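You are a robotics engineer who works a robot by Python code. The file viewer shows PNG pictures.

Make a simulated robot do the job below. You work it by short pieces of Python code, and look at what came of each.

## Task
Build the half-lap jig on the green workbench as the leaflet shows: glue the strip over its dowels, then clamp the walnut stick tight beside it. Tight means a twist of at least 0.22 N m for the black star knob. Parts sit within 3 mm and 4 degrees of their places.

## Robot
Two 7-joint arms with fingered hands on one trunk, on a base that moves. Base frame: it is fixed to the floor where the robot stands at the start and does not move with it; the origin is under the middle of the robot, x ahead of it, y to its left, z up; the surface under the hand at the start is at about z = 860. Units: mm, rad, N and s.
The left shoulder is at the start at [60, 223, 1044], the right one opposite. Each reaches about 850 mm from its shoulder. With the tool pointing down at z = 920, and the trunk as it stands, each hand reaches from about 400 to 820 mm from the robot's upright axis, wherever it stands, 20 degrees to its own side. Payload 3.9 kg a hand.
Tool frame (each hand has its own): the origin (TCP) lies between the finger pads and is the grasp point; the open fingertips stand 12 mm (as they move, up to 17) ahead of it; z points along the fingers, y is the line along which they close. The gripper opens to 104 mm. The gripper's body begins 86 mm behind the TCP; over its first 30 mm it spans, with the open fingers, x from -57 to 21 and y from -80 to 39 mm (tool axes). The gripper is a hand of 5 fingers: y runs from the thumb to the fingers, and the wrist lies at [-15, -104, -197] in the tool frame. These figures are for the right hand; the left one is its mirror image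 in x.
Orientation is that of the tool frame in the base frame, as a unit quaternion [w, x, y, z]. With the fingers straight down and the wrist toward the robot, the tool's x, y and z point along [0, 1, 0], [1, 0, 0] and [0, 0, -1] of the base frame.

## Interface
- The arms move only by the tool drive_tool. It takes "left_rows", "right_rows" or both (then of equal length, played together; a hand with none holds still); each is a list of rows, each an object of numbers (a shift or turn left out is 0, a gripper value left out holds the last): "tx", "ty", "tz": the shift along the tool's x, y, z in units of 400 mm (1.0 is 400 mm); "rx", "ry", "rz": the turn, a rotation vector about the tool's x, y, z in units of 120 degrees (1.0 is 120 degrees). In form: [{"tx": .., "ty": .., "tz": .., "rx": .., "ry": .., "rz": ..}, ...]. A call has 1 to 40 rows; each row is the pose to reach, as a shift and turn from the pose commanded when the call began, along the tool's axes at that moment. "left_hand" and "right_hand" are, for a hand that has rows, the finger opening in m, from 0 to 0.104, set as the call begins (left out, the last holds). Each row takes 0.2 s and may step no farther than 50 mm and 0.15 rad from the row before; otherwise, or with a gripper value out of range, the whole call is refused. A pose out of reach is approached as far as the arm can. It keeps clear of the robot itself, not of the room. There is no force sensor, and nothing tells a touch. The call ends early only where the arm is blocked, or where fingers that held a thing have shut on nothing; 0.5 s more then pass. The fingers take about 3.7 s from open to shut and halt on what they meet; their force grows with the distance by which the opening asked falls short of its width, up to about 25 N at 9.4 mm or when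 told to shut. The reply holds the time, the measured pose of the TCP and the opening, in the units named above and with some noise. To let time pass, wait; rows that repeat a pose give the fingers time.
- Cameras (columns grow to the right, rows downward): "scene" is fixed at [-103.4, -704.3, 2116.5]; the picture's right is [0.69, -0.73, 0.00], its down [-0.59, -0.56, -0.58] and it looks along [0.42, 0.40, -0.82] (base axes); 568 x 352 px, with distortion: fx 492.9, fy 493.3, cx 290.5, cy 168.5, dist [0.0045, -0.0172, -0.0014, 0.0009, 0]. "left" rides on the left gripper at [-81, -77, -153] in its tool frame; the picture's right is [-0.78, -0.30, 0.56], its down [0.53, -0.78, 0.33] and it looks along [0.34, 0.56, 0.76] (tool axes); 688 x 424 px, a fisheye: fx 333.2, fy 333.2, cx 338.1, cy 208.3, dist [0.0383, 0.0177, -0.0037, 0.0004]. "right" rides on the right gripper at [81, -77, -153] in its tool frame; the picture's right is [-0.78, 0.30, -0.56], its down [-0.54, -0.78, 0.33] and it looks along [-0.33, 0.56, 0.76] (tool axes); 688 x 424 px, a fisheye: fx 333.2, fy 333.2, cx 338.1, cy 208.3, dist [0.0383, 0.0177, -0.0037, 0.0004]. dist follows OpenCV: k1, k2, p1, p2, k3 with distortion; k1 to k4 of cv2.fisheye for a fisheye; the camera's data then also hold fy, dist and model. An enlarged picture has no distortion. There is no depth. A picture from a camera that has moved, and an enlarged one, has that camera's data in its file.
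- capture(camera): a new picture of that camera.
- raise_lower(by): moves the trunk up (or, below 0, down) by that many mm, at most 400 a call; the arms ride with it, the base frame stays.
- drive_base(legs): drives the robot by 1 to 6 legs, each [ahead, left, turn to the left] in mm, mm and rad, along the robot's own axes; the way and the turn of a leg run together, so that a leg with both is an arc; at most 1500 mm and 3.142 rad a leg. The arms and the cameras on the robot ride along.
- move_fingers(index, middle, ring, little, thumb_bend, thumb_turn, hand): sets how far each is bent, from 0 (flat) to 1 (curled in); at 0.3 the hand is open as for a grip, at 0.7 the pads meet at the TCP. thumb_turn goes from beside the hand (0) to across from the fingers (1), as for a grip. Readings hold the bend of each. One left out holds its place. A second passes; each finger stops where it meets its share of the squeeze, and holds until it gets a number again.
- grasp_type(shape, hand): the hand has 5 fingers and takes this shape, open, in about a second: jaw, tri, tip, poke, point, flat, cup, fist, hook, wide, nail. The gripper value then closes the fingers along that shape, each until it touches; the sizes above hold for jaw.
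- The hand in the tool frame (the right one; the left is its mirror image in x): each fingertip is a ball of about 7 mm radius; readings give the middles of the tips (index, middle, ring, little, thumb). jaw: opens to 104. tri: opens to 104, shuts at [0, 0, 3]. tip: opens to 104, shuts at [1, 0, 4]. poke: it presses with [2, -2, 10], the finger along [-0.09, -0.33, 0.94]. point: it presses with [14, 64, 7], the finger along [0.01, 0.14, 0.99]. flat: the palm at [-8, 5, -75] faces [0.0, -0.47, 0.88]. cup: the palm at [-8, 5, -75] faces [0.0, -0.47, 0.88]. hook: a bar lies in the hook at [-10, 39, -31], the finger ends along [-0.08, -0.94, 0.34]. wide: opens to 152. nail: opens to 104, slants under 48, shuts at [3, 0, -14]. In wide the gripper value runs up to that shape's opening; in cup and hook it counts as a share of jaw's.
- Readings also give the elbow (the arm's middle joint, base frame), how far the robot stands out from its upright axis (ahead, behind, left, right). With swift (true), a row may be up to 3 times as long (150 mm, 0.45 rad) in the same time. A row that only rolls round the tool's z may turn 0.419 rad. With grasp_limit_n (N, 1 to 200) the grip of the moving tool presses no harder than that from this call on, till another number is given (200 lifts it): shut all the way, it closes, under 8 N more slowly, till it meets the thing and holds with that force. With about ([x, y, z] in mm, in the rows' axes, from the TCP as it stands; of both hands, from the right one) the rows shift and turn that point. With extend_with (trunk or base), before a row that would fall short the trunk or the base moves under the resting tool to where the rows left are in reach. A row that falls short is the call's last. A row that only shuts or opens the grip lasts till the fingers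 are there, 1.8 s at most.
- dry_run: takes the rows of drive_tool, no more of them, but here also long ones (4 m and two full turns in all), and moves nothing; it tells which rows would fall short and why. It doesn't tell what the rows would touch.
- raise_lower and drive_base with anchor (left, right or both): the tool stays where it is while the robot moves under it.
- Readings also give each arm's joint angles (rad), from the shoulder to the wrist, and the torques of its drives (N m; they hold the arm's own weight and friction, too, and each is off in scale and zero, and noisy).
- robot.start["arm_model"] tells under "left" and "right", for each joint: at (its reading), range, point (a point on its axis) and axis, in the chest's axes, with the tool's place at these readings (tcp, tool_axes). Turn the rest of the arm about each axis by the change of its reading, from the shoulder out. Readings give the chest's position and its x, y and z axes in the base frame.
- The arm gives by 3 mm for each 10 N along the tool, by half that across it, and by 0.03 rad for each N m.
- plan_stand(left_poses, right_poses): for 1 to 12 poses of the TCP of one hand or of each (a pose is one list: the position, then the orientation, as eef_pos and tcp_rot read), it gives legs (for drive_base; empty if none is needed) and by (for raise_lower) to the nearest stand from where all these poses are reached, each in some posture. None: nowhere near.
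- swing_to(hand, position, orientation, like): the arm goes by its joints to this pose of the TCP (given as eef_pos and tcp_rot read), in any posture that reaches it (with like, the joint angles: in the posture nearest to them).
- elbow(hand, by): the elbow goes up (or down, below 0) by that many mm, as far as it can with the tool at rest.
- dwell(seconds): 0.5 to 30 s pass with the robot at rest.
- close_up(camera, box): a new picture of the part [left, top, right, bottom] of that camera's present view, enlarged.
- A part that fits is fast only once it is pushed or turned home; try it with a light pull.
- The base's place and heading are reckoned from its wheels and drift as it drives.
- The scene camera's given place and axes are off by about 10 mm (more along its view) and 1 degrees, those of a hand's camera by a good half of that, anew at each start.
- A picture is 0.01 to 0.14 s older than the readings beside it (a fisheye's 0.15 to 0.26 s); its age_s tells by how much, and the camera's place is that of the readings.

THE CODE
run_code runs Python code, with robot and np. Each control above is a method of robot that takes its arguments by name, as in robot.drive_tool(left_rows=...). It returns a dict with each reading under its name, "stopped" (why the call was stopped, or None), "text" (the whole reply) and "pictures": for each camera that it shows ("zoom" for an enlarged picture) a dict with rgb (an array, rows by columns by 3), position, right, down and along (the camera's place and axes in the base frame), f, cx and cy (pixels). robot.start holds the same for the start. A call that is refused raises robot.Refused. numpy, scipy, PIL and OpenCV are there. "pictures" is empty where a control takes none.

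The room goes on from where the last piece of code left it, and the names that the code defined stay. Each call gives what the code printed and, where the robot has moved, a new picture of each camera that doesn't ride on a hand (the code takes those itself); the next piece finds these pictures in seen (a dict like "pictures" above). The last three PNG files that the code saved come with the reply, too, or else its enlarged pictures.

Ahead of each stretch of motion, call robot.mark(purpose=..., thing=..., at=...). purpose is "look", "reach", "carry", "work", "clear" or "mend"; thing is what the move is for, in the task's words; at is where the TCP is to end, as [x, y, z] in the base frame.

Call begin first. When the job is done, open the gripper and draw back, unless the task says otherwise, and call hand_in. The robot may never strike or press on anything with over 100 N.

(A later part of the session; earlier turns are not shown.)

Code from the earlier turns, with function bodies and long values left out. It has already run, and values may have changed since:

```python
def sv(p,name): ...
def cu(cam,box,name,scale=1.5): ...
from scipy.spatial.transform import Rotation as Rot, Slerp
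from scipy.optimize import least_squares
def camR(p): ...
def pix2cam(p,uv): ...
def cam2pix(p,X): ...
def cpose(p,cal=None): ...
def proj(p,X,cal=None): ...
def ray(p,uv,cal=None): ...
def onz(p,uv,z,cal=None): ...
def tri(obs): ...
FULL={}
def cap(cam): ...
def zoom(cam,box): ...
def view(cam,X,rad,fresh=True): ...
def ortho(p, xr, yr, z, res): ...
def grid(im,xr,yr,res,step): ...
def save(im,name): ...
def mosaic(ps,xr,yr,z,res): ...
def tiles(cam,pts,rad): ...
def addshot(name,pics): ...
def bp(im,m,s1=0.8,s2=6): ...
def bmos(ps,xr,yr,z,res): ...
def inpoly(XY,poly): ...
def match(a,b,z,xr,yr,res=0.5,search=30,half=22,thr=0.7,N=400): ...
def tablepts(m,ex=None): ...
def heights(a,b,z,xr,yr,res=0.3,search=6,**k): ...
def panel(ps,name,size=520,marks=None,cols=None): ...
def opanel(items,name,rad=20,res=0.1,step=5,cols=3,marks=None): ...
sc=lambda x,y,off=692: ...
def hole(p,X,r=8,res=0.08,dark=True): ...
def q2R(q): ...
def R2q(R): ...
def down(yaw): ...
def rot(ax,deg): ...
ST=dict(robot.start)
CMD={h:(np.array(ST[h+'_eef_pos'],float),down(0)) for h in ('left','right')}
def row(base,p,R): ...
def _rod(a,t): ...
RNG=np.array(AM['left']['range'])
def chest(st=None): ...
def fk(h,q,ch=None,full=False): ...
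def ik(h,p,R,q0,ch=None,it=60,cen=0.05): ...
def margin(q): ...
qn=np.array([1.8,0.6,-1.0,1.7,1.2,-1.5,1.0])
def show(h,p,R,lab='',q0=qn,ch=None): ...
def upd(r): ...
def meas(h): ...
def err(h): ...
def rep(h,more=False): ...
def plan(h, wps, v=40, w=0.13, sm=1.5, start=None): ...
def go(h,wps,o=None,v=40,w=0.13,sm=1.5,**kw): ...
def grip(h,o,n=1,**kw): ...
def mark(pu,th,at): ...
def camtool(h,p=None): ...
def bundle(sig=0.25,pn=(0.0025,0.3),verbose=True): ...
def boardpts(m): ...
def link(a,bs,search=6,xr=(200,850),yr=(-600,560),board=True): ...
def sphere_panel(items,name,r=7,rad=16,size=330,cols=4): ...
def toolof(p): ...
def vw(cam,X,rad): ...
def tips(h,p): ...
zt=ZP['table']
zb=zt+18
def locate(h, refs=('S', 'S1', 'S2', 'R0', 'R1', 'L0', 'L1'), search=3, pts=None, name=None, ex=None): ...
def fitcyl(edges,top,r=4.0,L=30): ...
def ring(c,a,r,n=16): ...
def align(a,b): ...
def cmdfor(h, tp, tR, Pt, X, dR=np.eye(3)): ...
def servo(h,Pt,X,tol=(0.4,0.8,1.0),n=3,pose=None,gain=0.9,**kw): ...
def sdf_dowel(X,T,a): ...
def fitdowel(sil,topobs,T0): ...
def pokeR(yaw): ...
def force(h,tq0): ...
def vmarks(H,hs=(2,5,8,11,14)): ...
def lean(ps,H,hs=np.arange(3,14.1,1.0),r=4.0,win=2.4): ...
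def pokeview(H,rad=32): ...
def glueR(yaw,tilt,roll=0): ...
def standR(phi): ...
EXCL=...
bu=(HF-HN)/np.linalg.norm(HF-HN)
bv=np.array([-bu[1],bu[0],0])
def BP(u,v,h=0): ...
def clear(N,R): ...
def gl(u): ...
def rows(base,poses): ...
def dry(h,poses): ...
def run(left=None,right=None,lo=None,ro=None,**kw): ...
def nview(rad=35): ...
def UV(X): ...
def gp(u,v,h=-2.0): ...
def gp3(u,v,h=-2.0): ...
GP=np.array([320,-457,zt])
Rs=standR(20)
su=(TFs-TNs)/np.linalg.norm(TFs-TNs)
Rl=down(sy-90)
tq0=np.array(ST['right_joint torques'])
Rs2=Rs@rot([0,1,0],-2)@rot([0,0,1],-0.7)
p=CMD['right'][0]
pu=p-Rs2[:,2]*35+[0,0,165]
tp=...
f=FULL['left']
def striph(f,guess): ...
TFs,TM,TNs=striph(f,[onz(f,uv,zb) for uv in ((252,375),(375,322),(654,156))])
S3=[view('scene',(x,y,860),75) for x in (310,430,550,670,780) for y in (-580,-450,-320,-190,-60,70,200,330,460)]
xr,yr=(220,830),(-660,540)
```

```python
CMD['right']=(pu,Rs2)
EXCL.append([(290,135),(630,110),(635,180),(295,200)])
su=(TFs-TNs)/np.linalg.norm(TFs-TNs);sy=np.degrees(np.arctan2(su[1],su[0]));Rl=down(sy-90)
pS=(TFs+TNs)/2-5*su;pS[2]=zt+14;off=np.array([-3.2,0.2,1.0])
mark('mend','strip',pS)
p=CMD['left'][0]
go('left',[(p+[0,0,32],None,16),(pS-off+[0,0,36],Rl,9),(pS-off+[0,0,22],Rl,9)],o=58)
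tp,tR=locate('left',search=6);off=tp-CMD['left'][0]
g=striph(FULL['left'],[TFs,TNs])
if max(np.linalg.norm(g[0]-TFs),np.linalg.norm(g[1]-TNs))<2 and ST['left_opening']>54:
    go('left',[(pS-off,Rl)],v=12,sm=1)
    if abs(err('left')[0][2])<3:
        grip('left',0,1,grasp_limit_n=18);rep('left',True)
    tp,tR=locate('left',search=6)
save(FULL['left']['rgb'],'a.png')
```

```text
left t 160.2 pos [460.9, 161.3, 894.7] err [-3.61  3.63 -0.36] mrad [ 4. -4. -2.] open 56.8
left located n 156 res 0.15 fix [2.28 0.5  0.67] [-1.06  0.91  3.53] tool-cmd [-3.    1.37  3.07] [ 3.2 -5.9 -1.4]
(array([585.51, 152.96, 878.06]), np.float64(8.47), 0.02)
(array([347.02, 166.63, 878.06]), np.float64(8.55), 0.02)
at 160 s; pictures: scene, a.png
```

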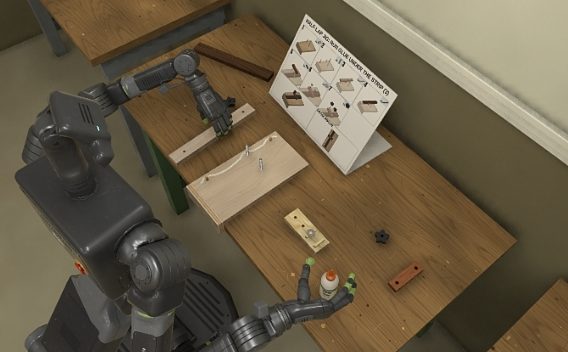

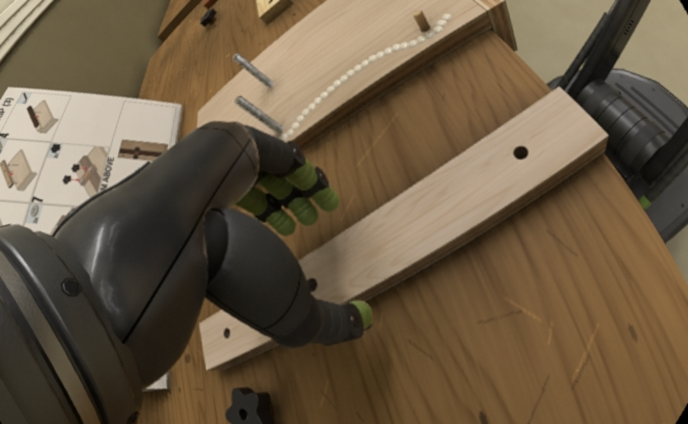

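```python
tp,tR=locate('left',search=6);off=tp-CMD['left'][0]
TFs,TNs=striph(FULL['left'],g)
su=(TFs-TNs)/np.linalg.norm(TFs-TNs);sy=np.degrees(np.arctan2(su[1],su[0]));Rl=down(sy-90)
pS=(TFs+TNs)/2-5*su;pS[2]=zt+14
go('left',[(pS-off,Rl)],v=12,sm=1)
if abs(err('left')[0][2])<3:
    grip('left',0,1,grasp_limit_n=18);rep('left',True)
tp,tR=locate('left',search=6)
save(FULL['left']['rgb'],'a.png')
def ike(h,p,R,q0,ze,it=80):
    q=np.array(q0,float);mid=RNG.mean(1);hw=(RNG[:,1]-RNG[:,0])/2
    for k in range(it):
        pp,RR,pts,axs=fk(h,q,None,True);e=np.r_[(np.array(p)-pp)/300,Rot.from_matrix(R@RR.T).as_rotvec(),(ze-pts[3][2])/300*0.3]
        Je=np.r_[np.cross(axs[:3],pts[3]-pts[:3])[:,2]/300*0.3,np.zeros(4)]
        J=np.r_[np.cross(axs,pp-pts).T/300,axs.T,[Je]];dq=J.T@np.linalg.solve(J@J.T+1e-4*np.eye(7),e)
        n=np.abs(dq).max();q=np.clip(q+dq*min(1,0.3/max(n,1e-9)),RNG[:,0],RNG[:,1])
    pp,RR,pts,_=fk(h,q,None,True);print(q,'err %.0f m %.2f'%(np.linalg.norm(pp-p)+300*Rot.from_matrix(R@RR.T).magnitude(),margin(q)),pts[3].round(),pts[5].round());return q
pW=np.array([430,-150,1010.]);RW=down(75)
qW=ike('right',pW,RW,qn,1170)
q0=np.array(ST['right_joint angles'])
for s in np.linspace(0,1,8):
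    p,R,pts,_=fk('right',q0+(qW-q0)*s,full=True);print(p.round(),R[:,2],'elb',pts[3].round(),'wr',pts[5].round())
for X,y in (((330,33,910),85),((565,2,910),70),((470,-20,910),-8),((466,-55,925),120),((466,-55,925),-30)): ike('right',np.array(X,float),down(y),qn,1150)
```

```text
left located n 151 res 0.15 fix [2.47 0.2  0.75] [-1.07  0.9   3.55] tool-cmd [-3.01  1.35  3.08] [ 3.4 -6.2 -1.3]
(array([585.56, 152.94, 878.06]), np.float64(8.47), 0.02)
(array([347.02, 166.62, 878.06]), np.float64(8.55), 0.02)
left t 161.4 pos [463.0, 160.1, 871.8] err [-1.31  1.39  0.82] mrad [-0. -4. -5.] open 56.8
left t 163.2 pos [462.5, 159.7, 871.6] err [-1.81  0.99  0.62] mrad [-0. -4. -7.] open 36.0
left t 163.2 pos [462.5, 159.7, 871.6] err [-1.81  0.99  0.62] mrad [-0. -4. -7.] open 36.0
  q [0.904, 0.67, -0.73, 1.606, 1.546, -1.513, -0.956] tq [13.0, 2.23, 6.82, 2.98, 0.54, 0.51, 0.08] 
  tips [[-5.4, 25.1, 3.5], [10.5, 25.5, 4.5], [26.7, 24.2, 1.4], [42.2, 21.5, -11.4], [-0.4, -26.9, 2.9]] bend [0.56, 0.57, 0.57, 0.6, 0.55, 1.0] chest [-15.0, -0.0, 1154.6] base [-0.8, -2.0, -0.002]
left located n 137 res 0.09 fix [ 0.13 -0.35  1.13] [-0.28  1.25 -0.94] tool-cmd [-3.28  0.17  0.98] [ 0.4 -6.1 -5.5]
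[ 1.7   0.98 -1.49  1.9   1.91 -1.09 -0.43] err 0 m 0.61 [ 222. -483. 1170.] [ 417. -255. 1207.]
[ 286. -469. 1084.] [ 0.94  0.34 -0.03] elb [-164. -331.  907.] wr [  65. -439. 1075.]
[ 377. -361. 1090.] [0.73 0.68 0.04] elb [ -64. -358.  867.] wr [ 163. -419. 1059.]
[ 422. -232. 1119.] [ 0.41  0.91 -0.03] elb [  39. -381.  867.] wr [ 253. -373. 1081.]
[ 421. -116. 1133.] [ 0.11  0.96 -0.26] elb [ 129. -403.  900.] wr [ 316. -314. 1121.]
[ 403.  -44. 1113.] [-0.07  0.82 -0.57] elb [ 195. -423.  959.] wr [ 354. -258. 1158.]
[ 396.  -29. 1070.] [-0.1   0.56 -0.83] elb [ 233. -443. 1032.] wr [ 377. -222. 1181.]
[ 409.  -70. 1030.] [-0.05  0.26 -0.97] elb [ 241. -463. 1106.] wr [ 399. -220. 1195.]
[ 430. -150. 1010.] [ 0. -0. -1.] elb [ 222. -483. 1170.] wr [ 417. -255. 1207.]
[ 1.62  0.53 -1.73  2.1   1.42 -0.79  0.12] err 0 m 0.41 [ 315. -372. 1150.] [ 336.  -72. 1107.]
[ 1.62  0.36 -1.72  1.24  1.9  -0.83 -0.47] err 0 m 0.76 [ 337. -319. 1150.] [ 543. -101. 1107.]
[ 1.62  0.36 -1.72  1.9   0.88 -1.53  1.75] err 0 m 0.48 [ 337. -319. 1150.] [ 364.  -20. 1107.]
[ 1.62  0.48 -1.66  1.36  2.22 -1.29 -1.34] err 0 m 0.65 [ 323. -356. 1150.] [ 531. -138. 1122.]
[ 1.62  0.35 -1.66  1.89  0.96 -1.78  2.02] err 0 m 0.22 [ 338. -316. 1150.] [ 368.  -16. 1122.]
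at 163 s; pictures: scene, a.png
```

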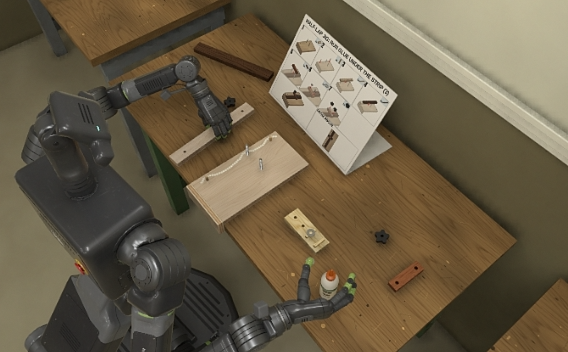

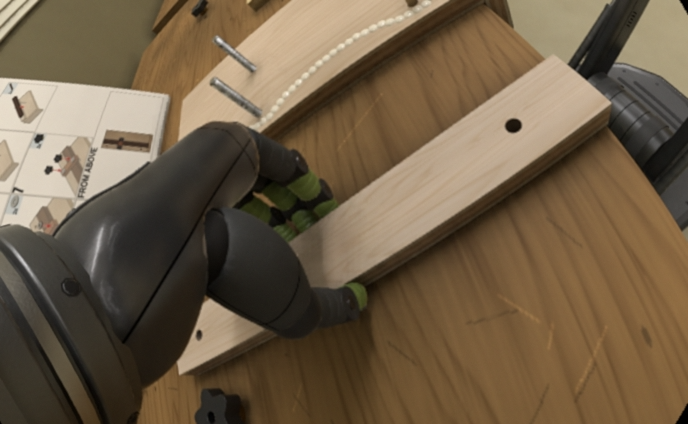

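```python
pW=np.array([450,-235,1000.]);RW=down(78)
qW=ike('right',pW,RW,qn,1190)
q0=np.array(ST['right_joint angles']);dm=1e9
for s in np.linspace(0,1,30):
    p,R,pts,_=fk('right',q0+(qW-q0)*s,full=True)
    for t in np.linspace(0,1,8):
        X=pts[3]+(pts[5]-pts[3])*t;dm=min(dm,np.hypot(np.linalg.norm(X[:2]-GP[:2]),max(0,X[2]-1005)))
print(dm)
if dm>105:
    mark('reach','strip',pW)
    upd(robot.swing_to(hand='right',position=list(map(float,pW)),orientation=R2q(RW),like=list(map(float,qW))));CMD['right']=(pW,RW);rep('right',True);print(ST['right_elbow'])
    by=np.degrees(np.arctan2(bu[1],bu[0]));Rl=down(by-90);p=CMD['left'][0]
    ph=BP(115,0,14+52+10)+[3.2,0,-1]
    mark('carry','strip',BP(115,0,14))
    go('left',[(p+[0,0,30],None,12),(p+[0,-20,88],None,25),(ph+[0,0,8],Rl,30),(ph,Rl,10)]);rep('left',True)
    tp,tR=locate('left',search=6);locate('right',search=6)
    save(np.hstack([FULL['left']['rgb'],FULL['right']['rgb']]),'a.png')
```

```text
[ 1.87  1.09 -1.75  1.74  2.15 -1.12 -0.83] err 0 m 0.72 [ 188. -503. 1190.] [ 443. -340. 1197.]
91.44740502468264
at 163 s; pictures: none, as the robot has not moved
```

```python
def bclear(q):
    p,R,pts,_=fk('right',q,full=True);dm=1e9
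    for a_,b_ in ((pts[1],pts[3]),(pts[3],pts[5]),(pts[5],p)):
        for t in np.linspace(0,1,9):
            X=a_+(b_-a_)*t;d=np.hypot(np.linalg.norm(X[:2]-GP[:2]),max(0,X[2]-1005))
            if d<dm: dm=d;w=X
    return dm,w
def swclear(q0,q1,s0=0.08):
    o=[bclear(q0+(q1-q0)*s) for s in np.linspace(s0,1,30)];k=int(np.argmin([x[0] for x in o]));return round(o[k][0]),o[k][1].round()
for X,y,ze in (((450,-235,1000),78,1190),((400,-260,1020),75,1200),((380,-260,1020),60,1220),((380,-280,1040),70,1260),((430,-150,1030),70,1200),((420,-170,1040),50,1230),((380,-200,1040),60,1250)):
    q=ike('right',np.array(X,float),down(y),qn,ze);print('   ',X,y,swclear(q0,q))
```

```text
[ 1.87  1.09 -1.75  1.74  2.15 -1.12 -0.83] err 0 m 0.72 [ 188. -503. 1190.] [ 443. -340. 1197.]
    (450, -235, 1000) 78 (85, array([ 319., -412., 1077.]))
[ 2.09  1.26 -1.91  1.91  2.16 -1.12 -0.76] err 0 m 0.60 [ 133. -528. 1200.] [ 387. -365. 1217.]
    (400, -260, 1020) 75 (97, array([ 294., -406., 1083.]))
[ 2.52  1.31 -2.36  2.09  2.05 -0.95 -0.45] err 0 m 0.20 [  95. -535. 1220.] [ 341. -358. 1217.]
    (380, -260, 1020) 60 (101, array([ 224., -454., 1036.]))
[ 2.78  1.21 -2.57  1.98  2.35 -1.   -0.83] err 65 m 0.00 [  89. -524. 1262.] [ 353. -374. 1266.]
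    (380, -280, 1040) 70 (85, array([ 243., -434., 1032.]))
[ 1.87  0.99 -1.64  1.93  1.94 -1.03 -0.33] err 0 m 0.59 [ 214. -485. 1200.] [ 408. -253. 1227.]
    (430, -150, 1030) 70 (88, array([ 241., -439., 1039.]))
[ 2.11  1.07 -1.87  2.08  1.76 -0.94  0.13] err 0 m 0.43 [ 180. -500. 1230.] [ 364. -260. 1237.]
    (420, -170, 1040) 50 (89, array([ 239., -441., 1038.]))
[ 2.44  1.16 -2.23  2.15  2.02 -0.88 -0.23] err 0 m 0.34 [ 131. -516. 1250.] [ 341. -298. 1237.]
    (380, -200, 1040) 60 (89, array([ 240., -441., 1040.]))
at 163 s; pictures: none, as the robot has not moved
```

```python
for X,y,ze in (((430,-150,1100),75,1200),((430,-100,1100),75,1170),((420,-80,1080),70,1150),((470,-110,1080),60,1150),((420,-120,1120),50,1180),((480,-120,1060),30,1160),((480,-120,1100),10,1200),((500,-130,1040),40,1150)):
    q=ike('right',np.array(X,float),down(y),qn,ze);print('   ',X,y,swclear(q0,q),'ymax',max(fk('right',q0+(q-q0)*s)[0][1] for s in np.linspace(0,1,20)).round())
```

```text
[ 1.83  0.93 -1.38  1.81  2.02 -1.28 -0.38] err 0 m 0.70 [ 230. -472. 1200.] [ 417. -255. 1297.]
    (430, -150, 1100) 75 (83, array([ 313., -420., 1079.])) ymax -41.0
[ 1.66  0.77 -1.15  1.82  1.85 -1.36 -0.21] err 0 m 0.64 [ 271. -437. 1170.] [ 417. -205. 1297.]
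    (430, -100, 1100) 75 (77, array([ 309., -427., 1075.])) ymax -34.0
[ 1.58  0.74 -1.1   1.91  1.71 -1.35 -0.03] err 0 m 0.60 [ 277. -430. 1150.] [ 398. -183. 1277.]
    (420, -80, 1080) 70 (78, array([ 307., -427., 1075.])) ymax -25.0
[ 1.58  0.76 -1.1   1.79  1.64 -1.36 -0.01] err 0 m 0.65 [ 274. -434. 1150.] [ 431. -208. 1277.]
    (470, -110, 1080) 60 (73, array([ 308., -431., 1072.])) ymax -45.0
[ 1.7   0.85 -1.1   1.98  1.65 -1.41  0.31] err 0 m 0.53 [ 252. -455. 1180.] [ 364. -210. 1317.]
    (420, -120, 1120) 50 (81, array([ 255., -426., 1043.])) ymax -47.0
[ 1.62  0.79 -1.23  1.94  1.32 -1.36  0.63] err 0 m 0.57 [ 267. -441. 1160.] [ 397. -185. 1257.]
    (480, -120, 1060) 30 (77, array([ 309., -427., 1076.])) ymax -33.0
[ 1.78  0.71 -1.29  1.94  1.26 -1.56  1.02] err 0 m 0.45 [ 279. -422. 1200.] [ 380. -153. 1297.]
    (480, -120, 1100) 10 (77, array([ 310., -426., 1075.])) ymax -18.0
[ 1.58  0.81 -1.25  1.84  1.42 -1.25  0.33] err 0 m 0.68 [ 263. -446. 1150.] [ 430. -209. 1237.]
    (500, -130, 1040) 40 (75, array([ 310., -429., 1074.])) ymax -39.0
at 163 s; pictures: none, as the robot has not moved
```

```python
BS=np.array([[0,0,h,r] for h,r in ((145,2),(132,4),(118,12),(105,13),(92,22),(70,22.5),(45,22.5),(22,22.5))],float)
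def bclear(q):
    p,R,pts,axs=fk('right',q,full=True);C=GP+BS[:,:3];r=BS[:,3];o={}
    L=(C-p)@R;o['hand']=(np.linalg.norm(np.maximum(0,np.maximum(np.array([-58,-68,-129])-L,L-np.array([24,66,11]))),axis=1)-r).min()
    def seg(a,b,rr):
        t=np.clip((C-a)@(b-a)/((b-a)@(b-a)),0,1);return (np.linalg.norm(C-a-np.outer(t,b-a),axis=1)-r-rr).min()
    o['wrist']=seg(pts[5],p+R@[-15,-50,-125],52);o['fore']=seg(pts[3],pts[5],48);o['upper']=seg(pts[1],pts[3],55);o['cam']=seg(pts[5],p+R@[81,-77,-153],25)
    s=(C-pts[3])@axs[3];rad=np.linalg.norm(C-pts[3]-np.outer(s,axs[3]),axis=1);o['elbow']=(np.hypot(np.maximum(np.abs(s)-62,0),np.maximum(rad-52,0))-r).min()
    return o
def swclear(q0,q1):
    o=[bclear(q0+(q1-q0)*s) for s in np.linspace(0,1,50)];return {k:round(min(x[k] for x in o)) for k in o[0]}
for X,y,ze in (((450,-235,1000),78,1190),((400,-260,1020),75,1200),((430,-150,1010),75,1170),((420,-80,1080),70,1150),((420,-200,1030),85,1200)):
    q=ike('right',np.array(X,float),down(y),qn,ze);print('   ',X,y,swclear(q0,q))
```

```text
[ 1.87  1.09 -1.75  1.74  2.15 -1.12 -0.83] err 0 m 0.72 [ 188. -503. 1190.] [ 443. -340. 1197.]
    (450, -235, 1000) 78 {'hand': 14, 'wrist': 42, 'fore': 41, 'upper': 41, 'cam': 95, 'elbow': 30}
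[ 2.09  1.26 -1.91  1.91  2.16 -1.12 -0.76] err 0 m 0.60 [ 133. -528. 1200.] [ 387. -365. 1217.]
    (400, -260, 1020) 75 {'hand': 19, 'wrist': 55, 'fore': 53, 'upper': 52, 'cam': 113, 'elbow': 37}
[ 1.7   0.98 -1.49  1.9   1.91 -1.09 -0.43] err 0 m 0.61 [ 222. -483. 1170.] [ 417. -255. 1207.]
    (430, -150, 1010) 75 {'hand': 16, 'wrist': 47, 'fore': 40, 'upper': 34, 'cam': 103, 'elbow': 24}
[ 1.58  0.74 -1.1   1.91  1.71 -1.35 -0.03] err 0 m 0.60 [ 277. -430. 1150.] [ 398. -183. 1277.]
    (420, -80, 1080) 70 {'hand': 12, 'wrist': 41, 'fore': 28, 'upper': 21, 'cam': 99, 'elbow': 24}
[ 1.91  1.06 -1.7   1.83  2.18 -1.17 -0.8 ] err 0 m 0.68 [ 194. -498. 1200.] [ 426. -305. 1227.]
    (420, -200, 1030) 85 {'hand': 16, 'wrist': 47, 'fore': 42, 'upper': 37, 'cam': 102, 'elbow': 25}
at 163 s; pictures: none, as the robot has not moved
```

```python
pW=np.array([400,-260,1020.]);RW=down(75);qW=ike('right',pW,RW,qn,1200)
mark('reach','strip',pW)
upd(robot.swing_to(hand='right',position=list(map(float,pW)),orientation=R2q(RW),like=list(map(float,qW))));CMD['right']=(pW,RW);rep('right',True);print(ST['right_elbow'])
by=np.degrees(np.arctan2(bu[1],bu[0]));Rl=down(by-90);p=CMD['left'][0]
ph=BP(115,0,14+52+8)+[3.2,0,-1]
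mark('carry','strip',BP(115,0,14))
go('left',[(p+[0,0,30],None,12),(p+[0,-20,88],None,25),(ph+[0,0,10],Rl,30),(ph,Rl,10)]);rep('left',True)
tp,tR=locate('left',search=6);locate('right',search=6)
save(np.hstack([FULL['left']['rgb'],FULL['right']['rgb']]),'a.png')
```

```text
[ 2.09  1.26 -1.91  1.91  2.16 -1.12 -0.76] err 0 m 0.60 [ 133. -528. 1200.] [ 387. -365. 1217.]
right t 169.5 pos [401.4, -261.0, 1020.0] err [ 1.4 -1.   0. ] mrad [0. 0. 1.] open 85.3
  q [2.0, 1.272, -1.803, 1.93, 2.131, -1.147, -0.733] tq [12.97, -2.85, 9.49, -0.83, 0.35, 0.83, 0.03] 
  tips [[5.6, 48.8, 4.4], [-11.5, 48.7, 4.3], [-27.1, 49.5, 0.6], [-43.8, 50.3, -15.0], [0.4, -49.5, 2.5]] bend [0.38, 0.38, 0.37, 0.38, 0.37, 0.98] chest [-12.4, -0.8, 1153.5] base [-0.8, -2.0, -0.002]
[134.4, -529.7, 1193.3]
left t 172.8 pos [443.9, 22.4, 952.0] err [-0.15  4.11  0.94] mrad [ 4. -0.  1.] open 35.0
left t 172.8 pos [443.9, 22.4, 952.0] err [-0.15  4.11  0.94] mrad [ 4. -0.  1.] open 35.0
  q [1.119, 0.396, -0.846, 1.66, 1.503, -1.56, -0.63] tq [14.27, -0.37, 7.38, 3.03, 0.52, 0.76, 0.06] 
  tips [[-6.1, 24.9, 3.6], [10.5, 25.5, 4.5], [26.9, 24.2, 0.4], [42.2, 21.5, -11.4], [1.4, -26.9, 2.2]] bend [0.57, 0.56, 0.57, 0.6, 0.55, 1.0] chest [-13.0, -1.3, 1154.3] base [-0.8, -2.0, -0.002]
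left located n 190 res 0.09 fix [-1.19  1.35  0.42] [-0.32 -1.24 -0.28] tool-cmd [-1.05  0.78  0.47] [ 2.6 -1.9  0.5]
right located n 137 res 0.09 fix [-0.02 -1.65 -2.01] [ 1.94 -0.3   0.63] tool-cmd [ 0.42 -0.15 -0.47] [ 1.1 -5.   1.3]
at 173 s; pictures: scene, a.png
```

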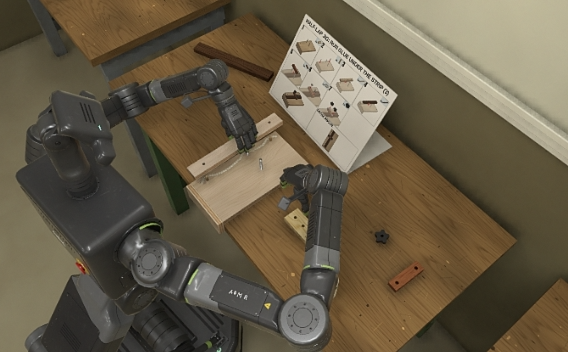

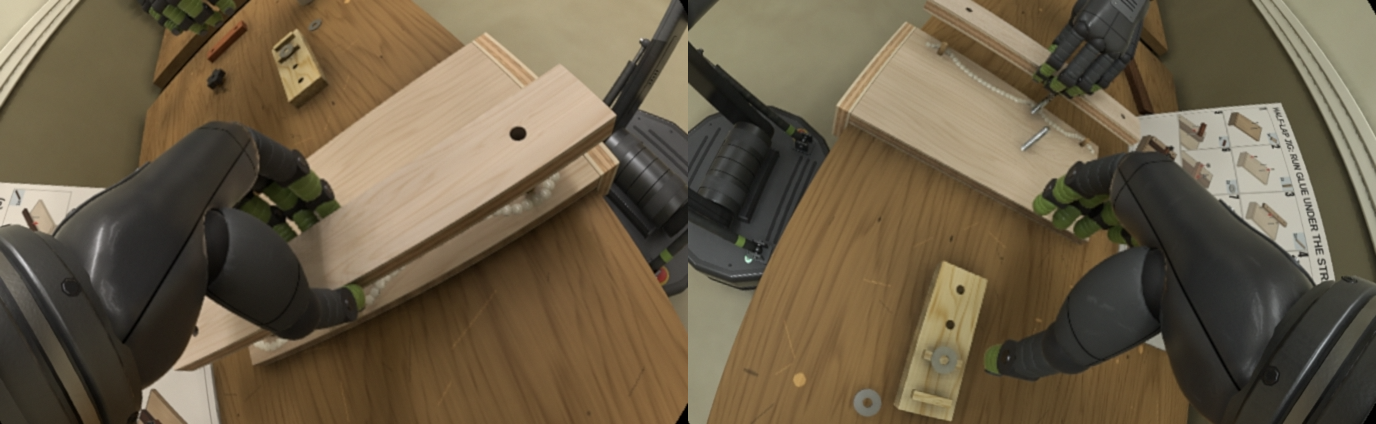

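```python
zs=tp[2]+4
gN=onz(FULL['left'],(518,133),zs-3);gF=gN+240*bu+[0,0,6]
PV={}
for nm,X,cs in (('N',gN,('left','scene','right')),('F',gF,('scene','right'))):
    for c in cs: PV[nm,c]=vw(c,X+(-15*bu if nm=='N' else 15*bu),42 if c!='scene' else 30)
S1t=BP(150,0,52)
PV['S','scene']=vw('scene',S1t,25);PV['S','right']=vw('right',S1t,25)
panel([PV['N','left'],PV['N','right']],'a.png',marks=[gN,BP(0,0,17.1)])
panel([PV['F','right'],PV['F','scene']],'b.png',marks=[gF,BP(240,0,17.1)])
panel([PV['S','right'],PV['S','scene']],'c.png',marks=[S1t,BP(150,0,0),BP(150,-70,52)])
```

```text
at 173 s; pictures: a.png, b.png, c.png
```

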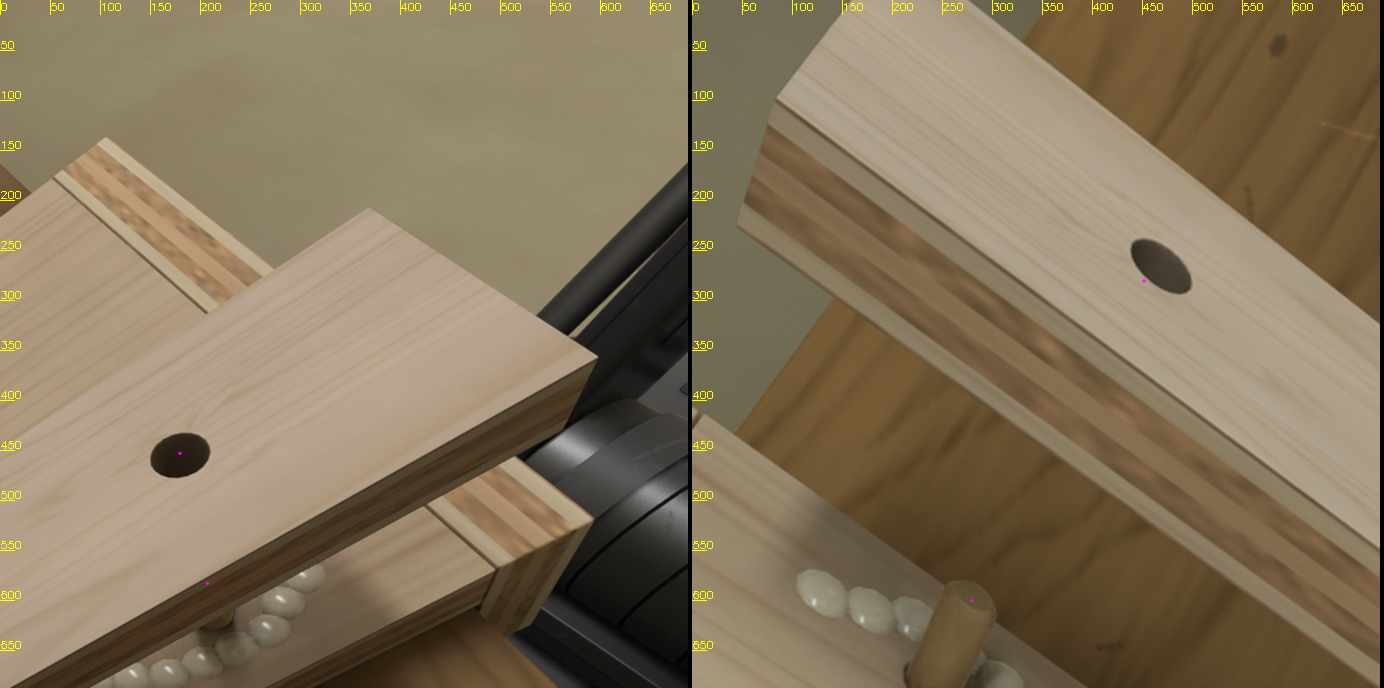

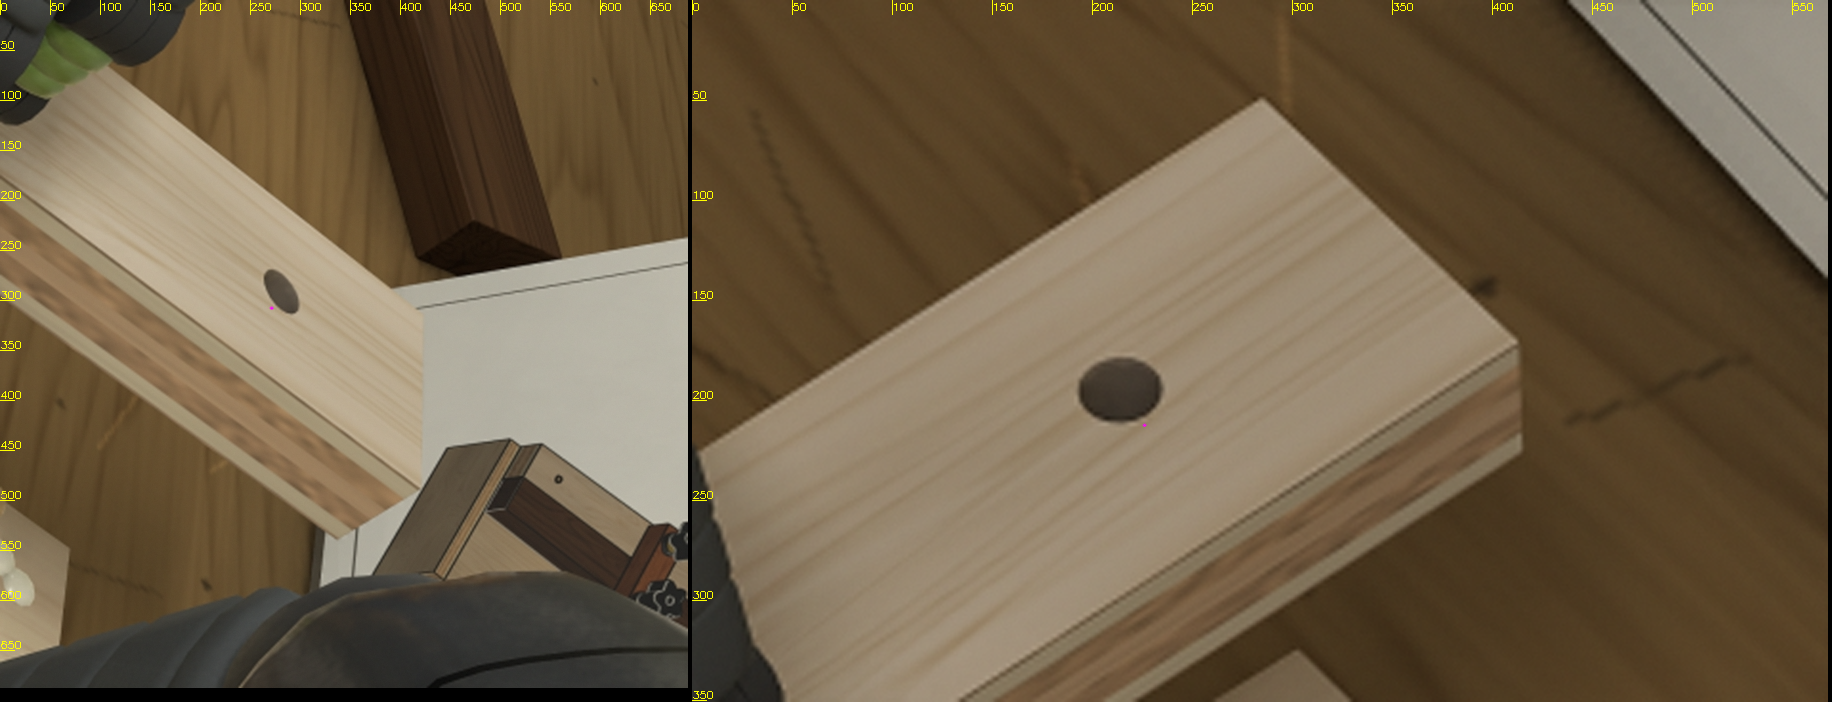

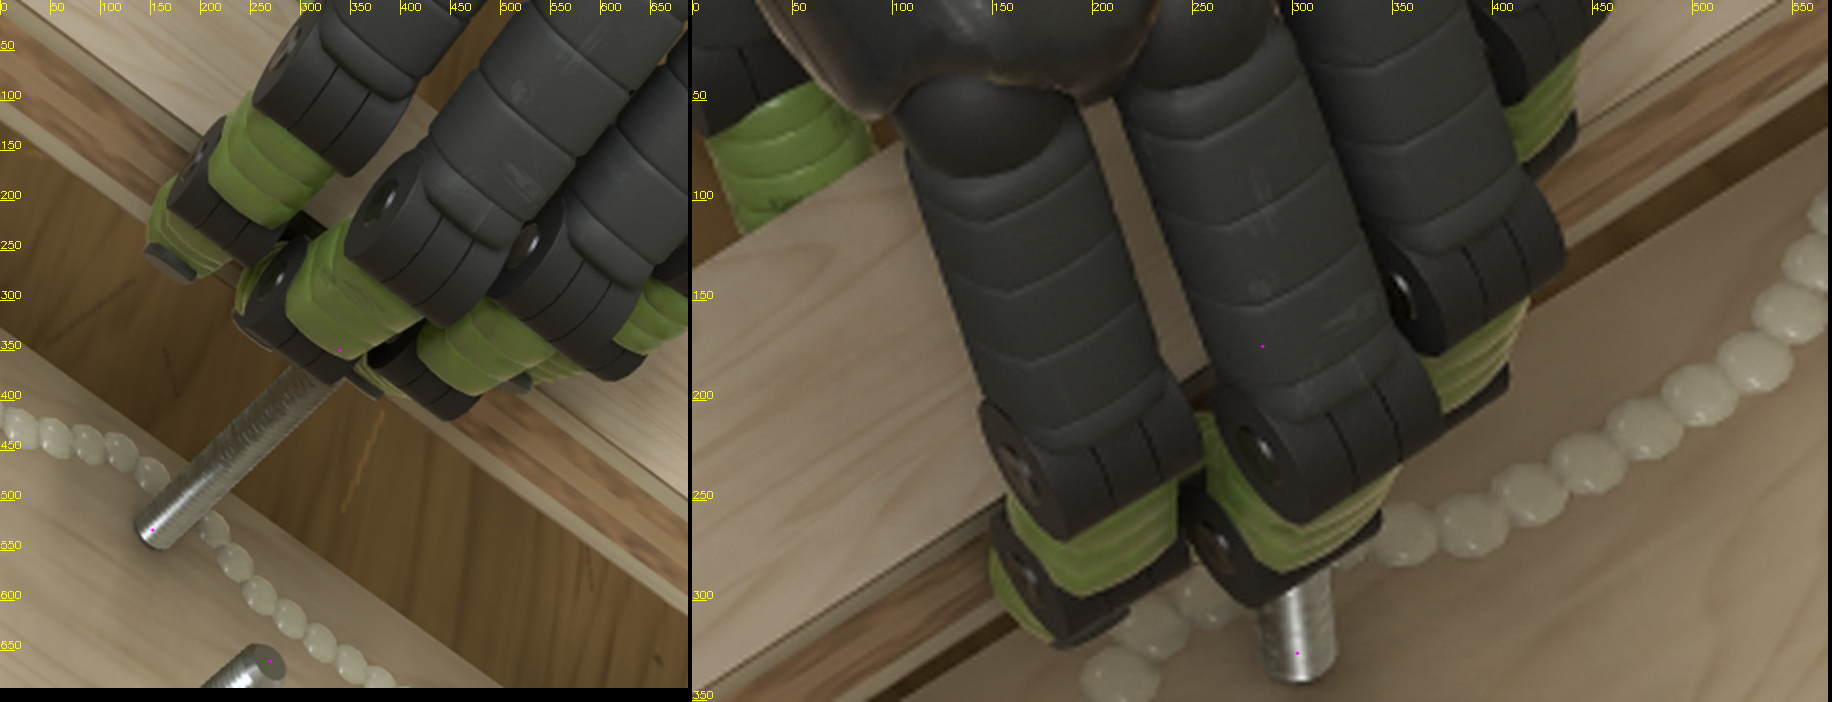

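```python
RB=np.array([bu,bv,[0,0,1]]).T
def fitpose(obs,p0,R0):
    def f(x):
        R=Rot.from_rotvec(x[3:]).as_matrix()@R0;out=[]
        for p,uv,L in obs:
            o,d=ray(p,uv);out+=list(np.cross(d[0],p0+x[:3]+R@np.array(L,float)-o))
        return out
    s=least_squares(f,np.zeros(6),x_scale=[1,1,1,.01,.01,.01],loss='soft_l1',f_scale=0.3);print('res',np.linalg.norm(s.fun.reshape(-1,3),axis=1))
    return p0+s.x[:3],Rot.from_rotvec(s.x[3:]).as_matrix()@R0
Nl,Nr,Fr,Fs=PV['N','left'],PV['N','right'],PV['F','right'],PV['F','scene']
obs=[(Nl,(180.5,455),(0,0,0)),(Nr,(469.5,266),(0,0,0)),(Nl,(369.5,207.5),(-40,-21,0)),(Nr,(84,96),(-40,-21,0)),(Nl,(598.5,356),(-40,21,0)),(Nr,(44,224),(-40,-21,-18)),(Nl,(561,430),(-40,21,-18)),(Fr,(281.5,291),(240,0,0)),(Fs,sc(1120.5,390),(240,0,0)),(Fs,sc(1262,98),(280,21,0)),(Fs,sc(1519,342),(280,-21,0)),(Fr,(424,491),(280,-21,0)),(Fs,sc(1522,451),(280,-21,-18)),(Fr,(339,540),(280,-21,-18))]
sp,sR=fitpose(obs,gN,RB);print(UV(sp),UV(sp+sR@[240,0,0]),np.degrees(Rot.from_matrix(RB.T@sR).as_rotvec()))
spt,sRt=tR.T@(sp-tp),tR.T@sR
def stripnow():
    tp,tR=locate('left',search=7);locate('right',search=6);sp,sR=tp+tR@spt,tR@sRt;out=[]
    for u,cs in ((0,('left','scene','right')),(240,('scene','right'))):
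        X=sp+sR@[u,0,0];ob=[]
        for c in cs:
            p=vw(c,X,20 if c!='scene' else 25);h=hole(p,X,r=9)
            if 7.6<h[1]<9.4: ob.append((p,proj(p,h[0])[0]))
        if len(ob)>1: Y,res=tri(ob)
        elif ob: Y,res=onz(ob[0][0],ob[0][1],X[2]),'one'
        else: Y,res=X,'none'
        print(u,'pred',UV(X),'seen',UV(Y),res);out.append(Y)
    return tp,tR,out
Mt=spt+sRt@[150,0,-18]
p,Rn=cmdfor('left',tp,tR,Mt,BP(150,0,54),RB@sR.T)
go('left',[(p,Rn)],v=4,w=0.02,sm=1)
tp,tR,(YN,YF)=stripnow()
save(np.zeros((8,8,3)),'a.png')
```

```text
res [4.3  4.72 0.5  0.25 0.22 0.31 0.06 4.09 3.66 1.1  1.07 0.43 1.02 0.21]
[-1.94  2.37 76.9 ] [238.     4.67  81.76] [ 0.72 -1.16  0.56]
left t 173.8 pos [442.6, 17.3, 944.9] err [-2.79  2.8   1.12] mrad [-1. -1.  3.] open 35.0
left located n 172 res 0.13 fix [ 5.78 -4.89 -0.52] [-0.86  2.23  1.48] tool-cmd [-2.89  2.16  3.2 ] [ 3.7 -6.5  2.8]
right located n 120 res 0.09 fix [-0.16 -1.59 -2.08] [ 1.99 -0.28  0.61] tool-cmd [ 0.47 -0.24 -0.6 ] [ 0.9 -4.9  1.1]
0 pred [-2.03  0.84 74.21] seen [ 2.07 -0.95 72.56] [0.21, 0.32, 0.19]
240 pred [237.96   1.41  75.28] seen [240.8   -0.52  76.29] [0.24, 0.24]
at 174 s; pictures: scene, a.png
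```

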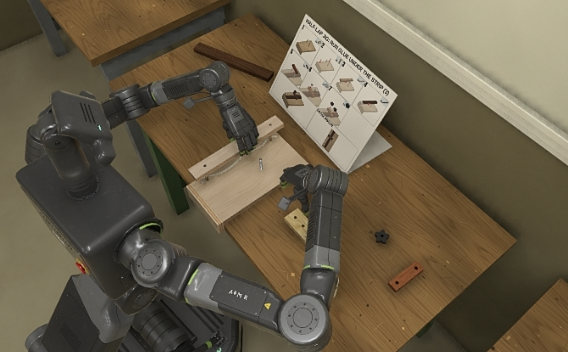

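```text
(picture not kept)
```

```python
obs2=[(p,uv,({-40:-45,280:275}.get(L[0],L[0]),L[1],L[2])) for p,uv,L in obs]
sp,sR=fitpose(obs2,gN,RB);print(UV(sp),UV(sp+sR@[240,0,0]),np.degrees(Rot.from_matrix(RB.T@sR).as_rotvec()))
tp0,tR0=toolof(Nl);spt,sRt=tR0.T@(sp-tp0),tR0.T@sR
def stripnow():
    tp,tR=locate('left',search=7);locate('right',search=6);sp,sR=tp+tR@spt,tR@sRt;ob=[]
    for u,cs in ((0,('left','scene','right')),(240,('scene','right'))):
        X=sp+sR@[u,0,0]
        for c in cs:
            p=vw(c,X,20 if c!='scene' else 25)
            try: h=hole(p,X,r=10)
            except Exception as e: continue
            if 7.4<h[1]<9.6: ob.append((p,proj(p,h[0])[0],(u,0,0)))
    def f(x):
        R=Rot.from_rotvec(x[3:]).as_matrix()@sR;out=[x[3:]@bu*1000]
        for p,uv,L in ob:
            o,d=ray(p,uv);out+=list(np.cross(d[0],sp+x[:3]+R@np.array(L,float)-o))
        return out+list(x[:3]*0.05)+list(x[3:]*10)
    s=least_squares(f,np.zeros(6));print('pred',UV(sp),UV(sp+sR@[240,0,0]))
    sp=sp+s.x[:3];sR=Rot.from_rotvec(s.x[3:]).as_matrix()@sR
    print('bottom holes',UV(sp+sR@[0,0,-18]),UV(sp+sR@[150,0,-18]),UV(sp+sR@[240,0,-18]),'deg',np.degrees(Rot.from_matrix(RB.T@sR).as_rotvec()),'res',np.linalg.norm(s.fun[1:-6].reshape(-1,3),axis=1))
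    return tp,tR,sp,sR
tp,tR,sp,sR=stripnow()
save(np.zeros((8,8,3)),'a.png')
```

```text
res [0.21 0.17 0.23 0.14 0.11 0.27 0.14 0.38 0.38 0.35 0.52 1.05 0.53 0.72]
[ 2.65  2.52 76.68] [242.58   5.16  81.41] [-0.03 -1.13  0.63]
left located n 181 res 0.14 fix [ 5.66 -4.95 -0.52] [-0.86  2.26  1.47] tool-cmd [-2.89  2.19  3.2 ] [ 3.5 -6.6  2.8]
right located n 124 res 0.09 fix [ 0.19 -1.77 -2.05] [ 1.97 -0.33  0.58] tool-cmd [ 0.44 -0.29 -0.63] [ 1.3 -5.1  1.2]
pred [ 2.54  0.98 73.9 ] [242.53   1.89  74.86]
bottom holes [ 2.11 -1.14 54.56] [152.1   -0.03  56.09] [242.09   0.63  57.02] deg [-0.66 -0.59  0.42] res [0.17 0.43 0.23 0.51 0.56]
at 174 s; pictures: a.png
```

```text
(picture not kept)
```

```python
def stripto(h,v=3,gain=1.0,du=0,dv=0):
    M=sp+sR@[150,0,-18];dR=RB@sR.T;w=Rot.from_matrix(dR).as_rotvec();w-=bu*(w@bu)*0.7;dR=Rot.from_rotvec(w*gain).as_matrix()
    p,Rn=cmdfor('left',tp,tR,tR.T@(M-tp),BP(150+du,dv,h),dR);c=CMD['left'][0]
    wp=[(p,Rn)] if c[2]-p[2]<6 else [(np.r_[p[:2],c[2]-2],Rn,2),(np.r_[p[:2],c[2]-6],Rn,3),(p,Rn)]
    go('left',wp,v=v,w=0.02,sm=1)
tq0=np.array(ST['left_joint torques'])
stripto(53.2);tp,tR,sp,sR=stripnow()
e=UV(sp+sR@[150,0,-18])-[150,0,0]
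if np.hypot(e[0],e[1])<1.3:
    stripto(44);print(force('left',tq0));tp,tR,sp,sR=stripnow()
panel([vw('scene',BP(130,0,50),130)],'a.png')
```

```text
left t 174.6 pos [442.2, 15.7, 942.6] err [-1.27  0.7   1.35] mrad [ 3. -3.  0.] open 35.0
left located n 144 res 0.11 fix [-2.19 -1.12  3.83] [-0.27  1.64  0.96] tool-cmd [-2.19  0.95  2.11] [-0.7 -7.1  5. ]
right located n 118 res 0.09 fix [-0.8  -2.01 -2.03] [1.73 0.12 0.76] tool-cmd [ 0.3   0.08 -0.44] [ 0.3 -5.4  1.3]
pred [ 1.48  0.66 71.32] [241.48   0.35  70.06]
bottom holes [ 0.82 -0.72 52.8 ] [150.82  -0.62  52.38] [240.81  -0.56  52.13] deg [-0.69  0.16  0.04] res [0.25 0.11 0.06 0.16 0.17]
left t 175.7 pos [441.3, 18.3, 933.8] err [-1.4   2.59  1.04] mrad [-0. -0.  3.] open 35.0
[ 0.26  0.15 -0.23]
left located n 159 res 0.09 fix [0.07 0.17 1.19] [-1.24  0.25  1.73] tool-cmd [-3.05  1.53  3.23] [-1.2 -1.3  1.6]
right located n 90 res 0.06 fix [ 0.66 -1.4  -1.81] [ 1.91 -0.26  0.74] tool-cmd [ 0.38 -0.21 -0.47] [ 1.7 -4.8  1.5]
pred [-0.26  2.19 64.3 ] [239.73   0.89  62.33]
bottom holes [-0.71  0.24 45.12] [149.29  -0.13  44.99] [239.29  -0.36  44.9 ] deg [-0.56  0.05 -0.14] res [0.23 0.4  0.56 0.58 0.45]
at 176 s; pictures: scene, a.png
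```

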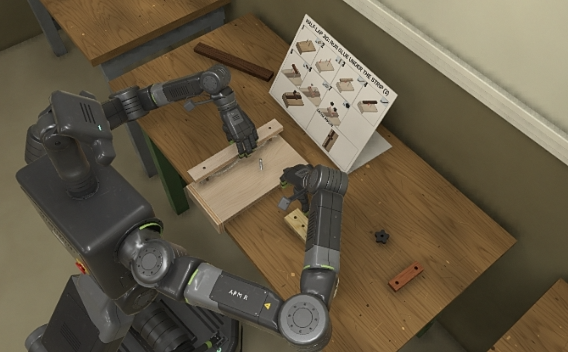

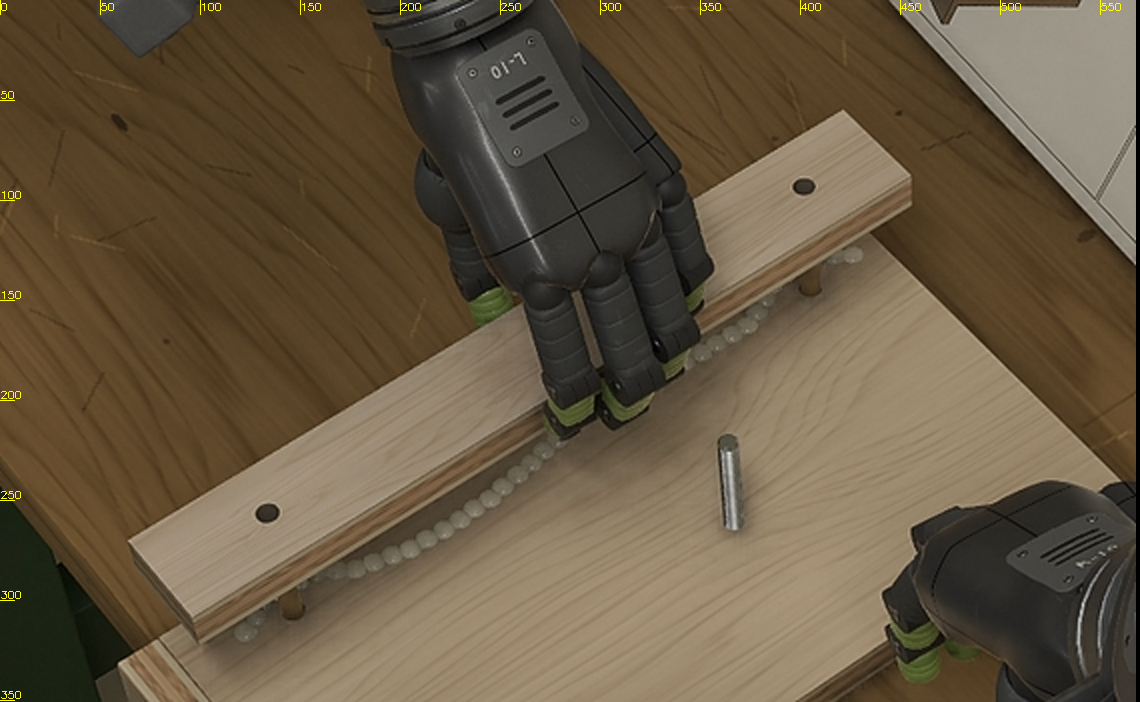

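```python
stripto(18.5,v=7,gain=0.3);print(force('left',tq0));tp,tR,sp,sR=stripnow()
eN=UV(sp+sR@[0,0,-18])-[0,0.5,0];eF=UV(sp+sR@[240,0,-18])-[240,-0.4,0]
if np.hypot(*eN[:2])<1.3 and np.hypot(*eF[:2])<1.3:
    mark('work','strip',BP(115,0,14))
    go('left',[(CMD['left'][0]+[0,0,-12],None)],v=2.5,sm=1);print(force('left',tq0));tp,tR,sp,sR=stripnow()
panel([vw('right',BP(0,0,15),35),vw('right',BP(240,0,15),35)],'a.png')
```

```text
left t 177.5 pos [443.4, 17.9, 907.4] err [-0.01  2.19  1.13] mrad [-1.  2.  2.] open 34.8
[-0.02  0.17 -0.39]
left located n 155 res 0.14 fix [ 1.64  0.06 -1.21] [-2.19  0.74  2.51] tool-cmd [-2.62  1.5   3.49] [-1.6 -0.9  0.8]
right located n 95 res 0.07 fix [ 0.5  -1.25 -1.96] [ 1.93 -0.36  0.63] tool-cmd [ 0.4  -0.33 -0.48] [ 1.5 -4.6  1.3]
pred [ 0.87  2.31 38.07] [240.86   1.01  36.1 ]
bottom holes [ 0.36  0.67 18.94] [150.36   0.11  18.15] [240.36  -0.23  17.67] deg [-0.53  0.31 -0.21] res [0.26 0.58 0.38 0.65 0.6 ]
left t 178.8 pos [441.9, 18.5, 896.8] err [-1.51  2.79  2.53] mrad [-1. -2. -0.] open 34.8
[-0.81  0.85 -0.91]
left located n 124 res 0.09 fix [1.71 1.57 0.28] [-0.68  1.12  1.77] tool-cmd [-2.96  0.8   3.78] [-2.7 -1.2  0.7]
right located n 98 res 0.07 fix [ 0.55 -1.47 -1.68] [ 1.76 -0.18  0.78] tool-cmd [ 0.34 -0.22 -0.43] [ 1.7 -4.8  1.5]
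pred [ 0.63  1.59 26.3 ] [240.62   0.27  24.44]
bottom holes [-0.22  0.2  10.52] [149.68  -0.38   5.02] [239.62  -0.72   1.71] deg [-0.6   2.11 -0.21] res [0.14 0.18 0.23 0.06 0.06]
at 179 s; pictures: scene, a.png
```

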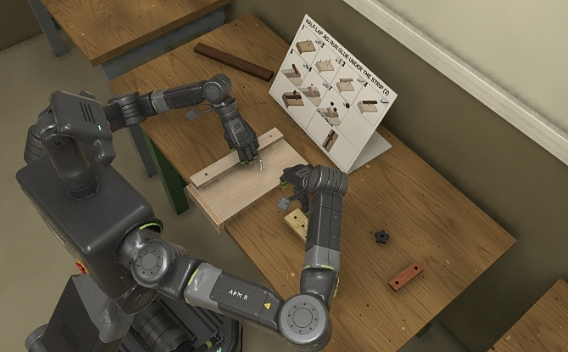

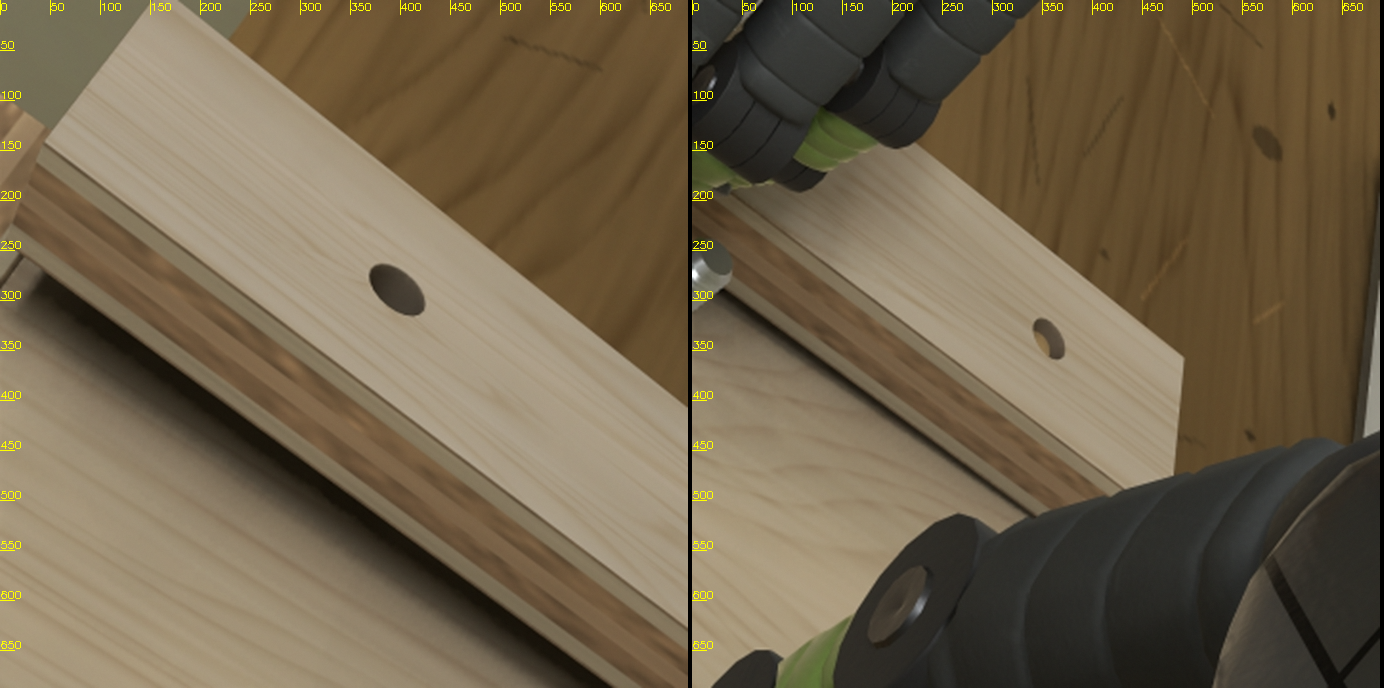

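```python
go('left',[(CMD['left'][0]+[0,0,-11],None)],v=2.5,sm=1,grasp_limit_n=200);print(force('left',tq0));tp,tR,sp,sR=stripnow();rep('left',True)
panel([vw('right',BP(0,0,15),35),vw('right',BP(240,0,15),35)],'a.png')
```

```text
left t 180.1 pos [442.5, 17.5, 889.6] err [-0.91  1.79  6.33] mrad [-4. -3. -4.] open 32.6
[ -0.87  -0.52 -10.83]
left located n 129 res 0.11 fix [2.08 4.27 0.09] [-1.89  0.89  0.37] tool-cmd [-3.26  1.24  6.72] [-4.1 -5.8 -2. ]
right located n 87 res 0.06 fix [ 0.47 -1.25 -1.87] [ 1.97 -0.2   0.71] tool-cmd [ 0.03 -0.35 -0.34] [ 1.6 -5.2  1.5]
pred [ 0.26  2.3  17.7 ] [240.25   0.32  16.98]
bottom holes [ 0.03  0.33 -0.25] [150.03   0.04  -0.26] [240.03  -0.14  -0.27] deg [-0.63  0.01 -0.11] res [0.09 0.08 0.08 0.07 0.09]
left t 180.1 pos [442.5, 17.5, 889.6] err [-0.91  1.79  6.33] mrad [-4. -3. -4.] open 32.6
  q [1.011, 0.396, -0.885, 1.611, 1.456, -1.485, -0.74] tq [9.59, 0.62, 3.57, 1.9, -0.16, 0.17, 0.06] 
  tips [[-6.1, 24.9, 3.6], [10.5, 25.5, 4.5], [28.5, 25.4, -0.1], [42.3, 20.0, -12.4], [0.1, -26.1, 3.0]] bend [0.56, 0.57, 0.57, 0.62, 0.55, 1.0] chest [-13.8, -1.0, 1154.6] base [-0.8, -2.0, -0.002]
at 180 s; pictures: scene, a.png
```

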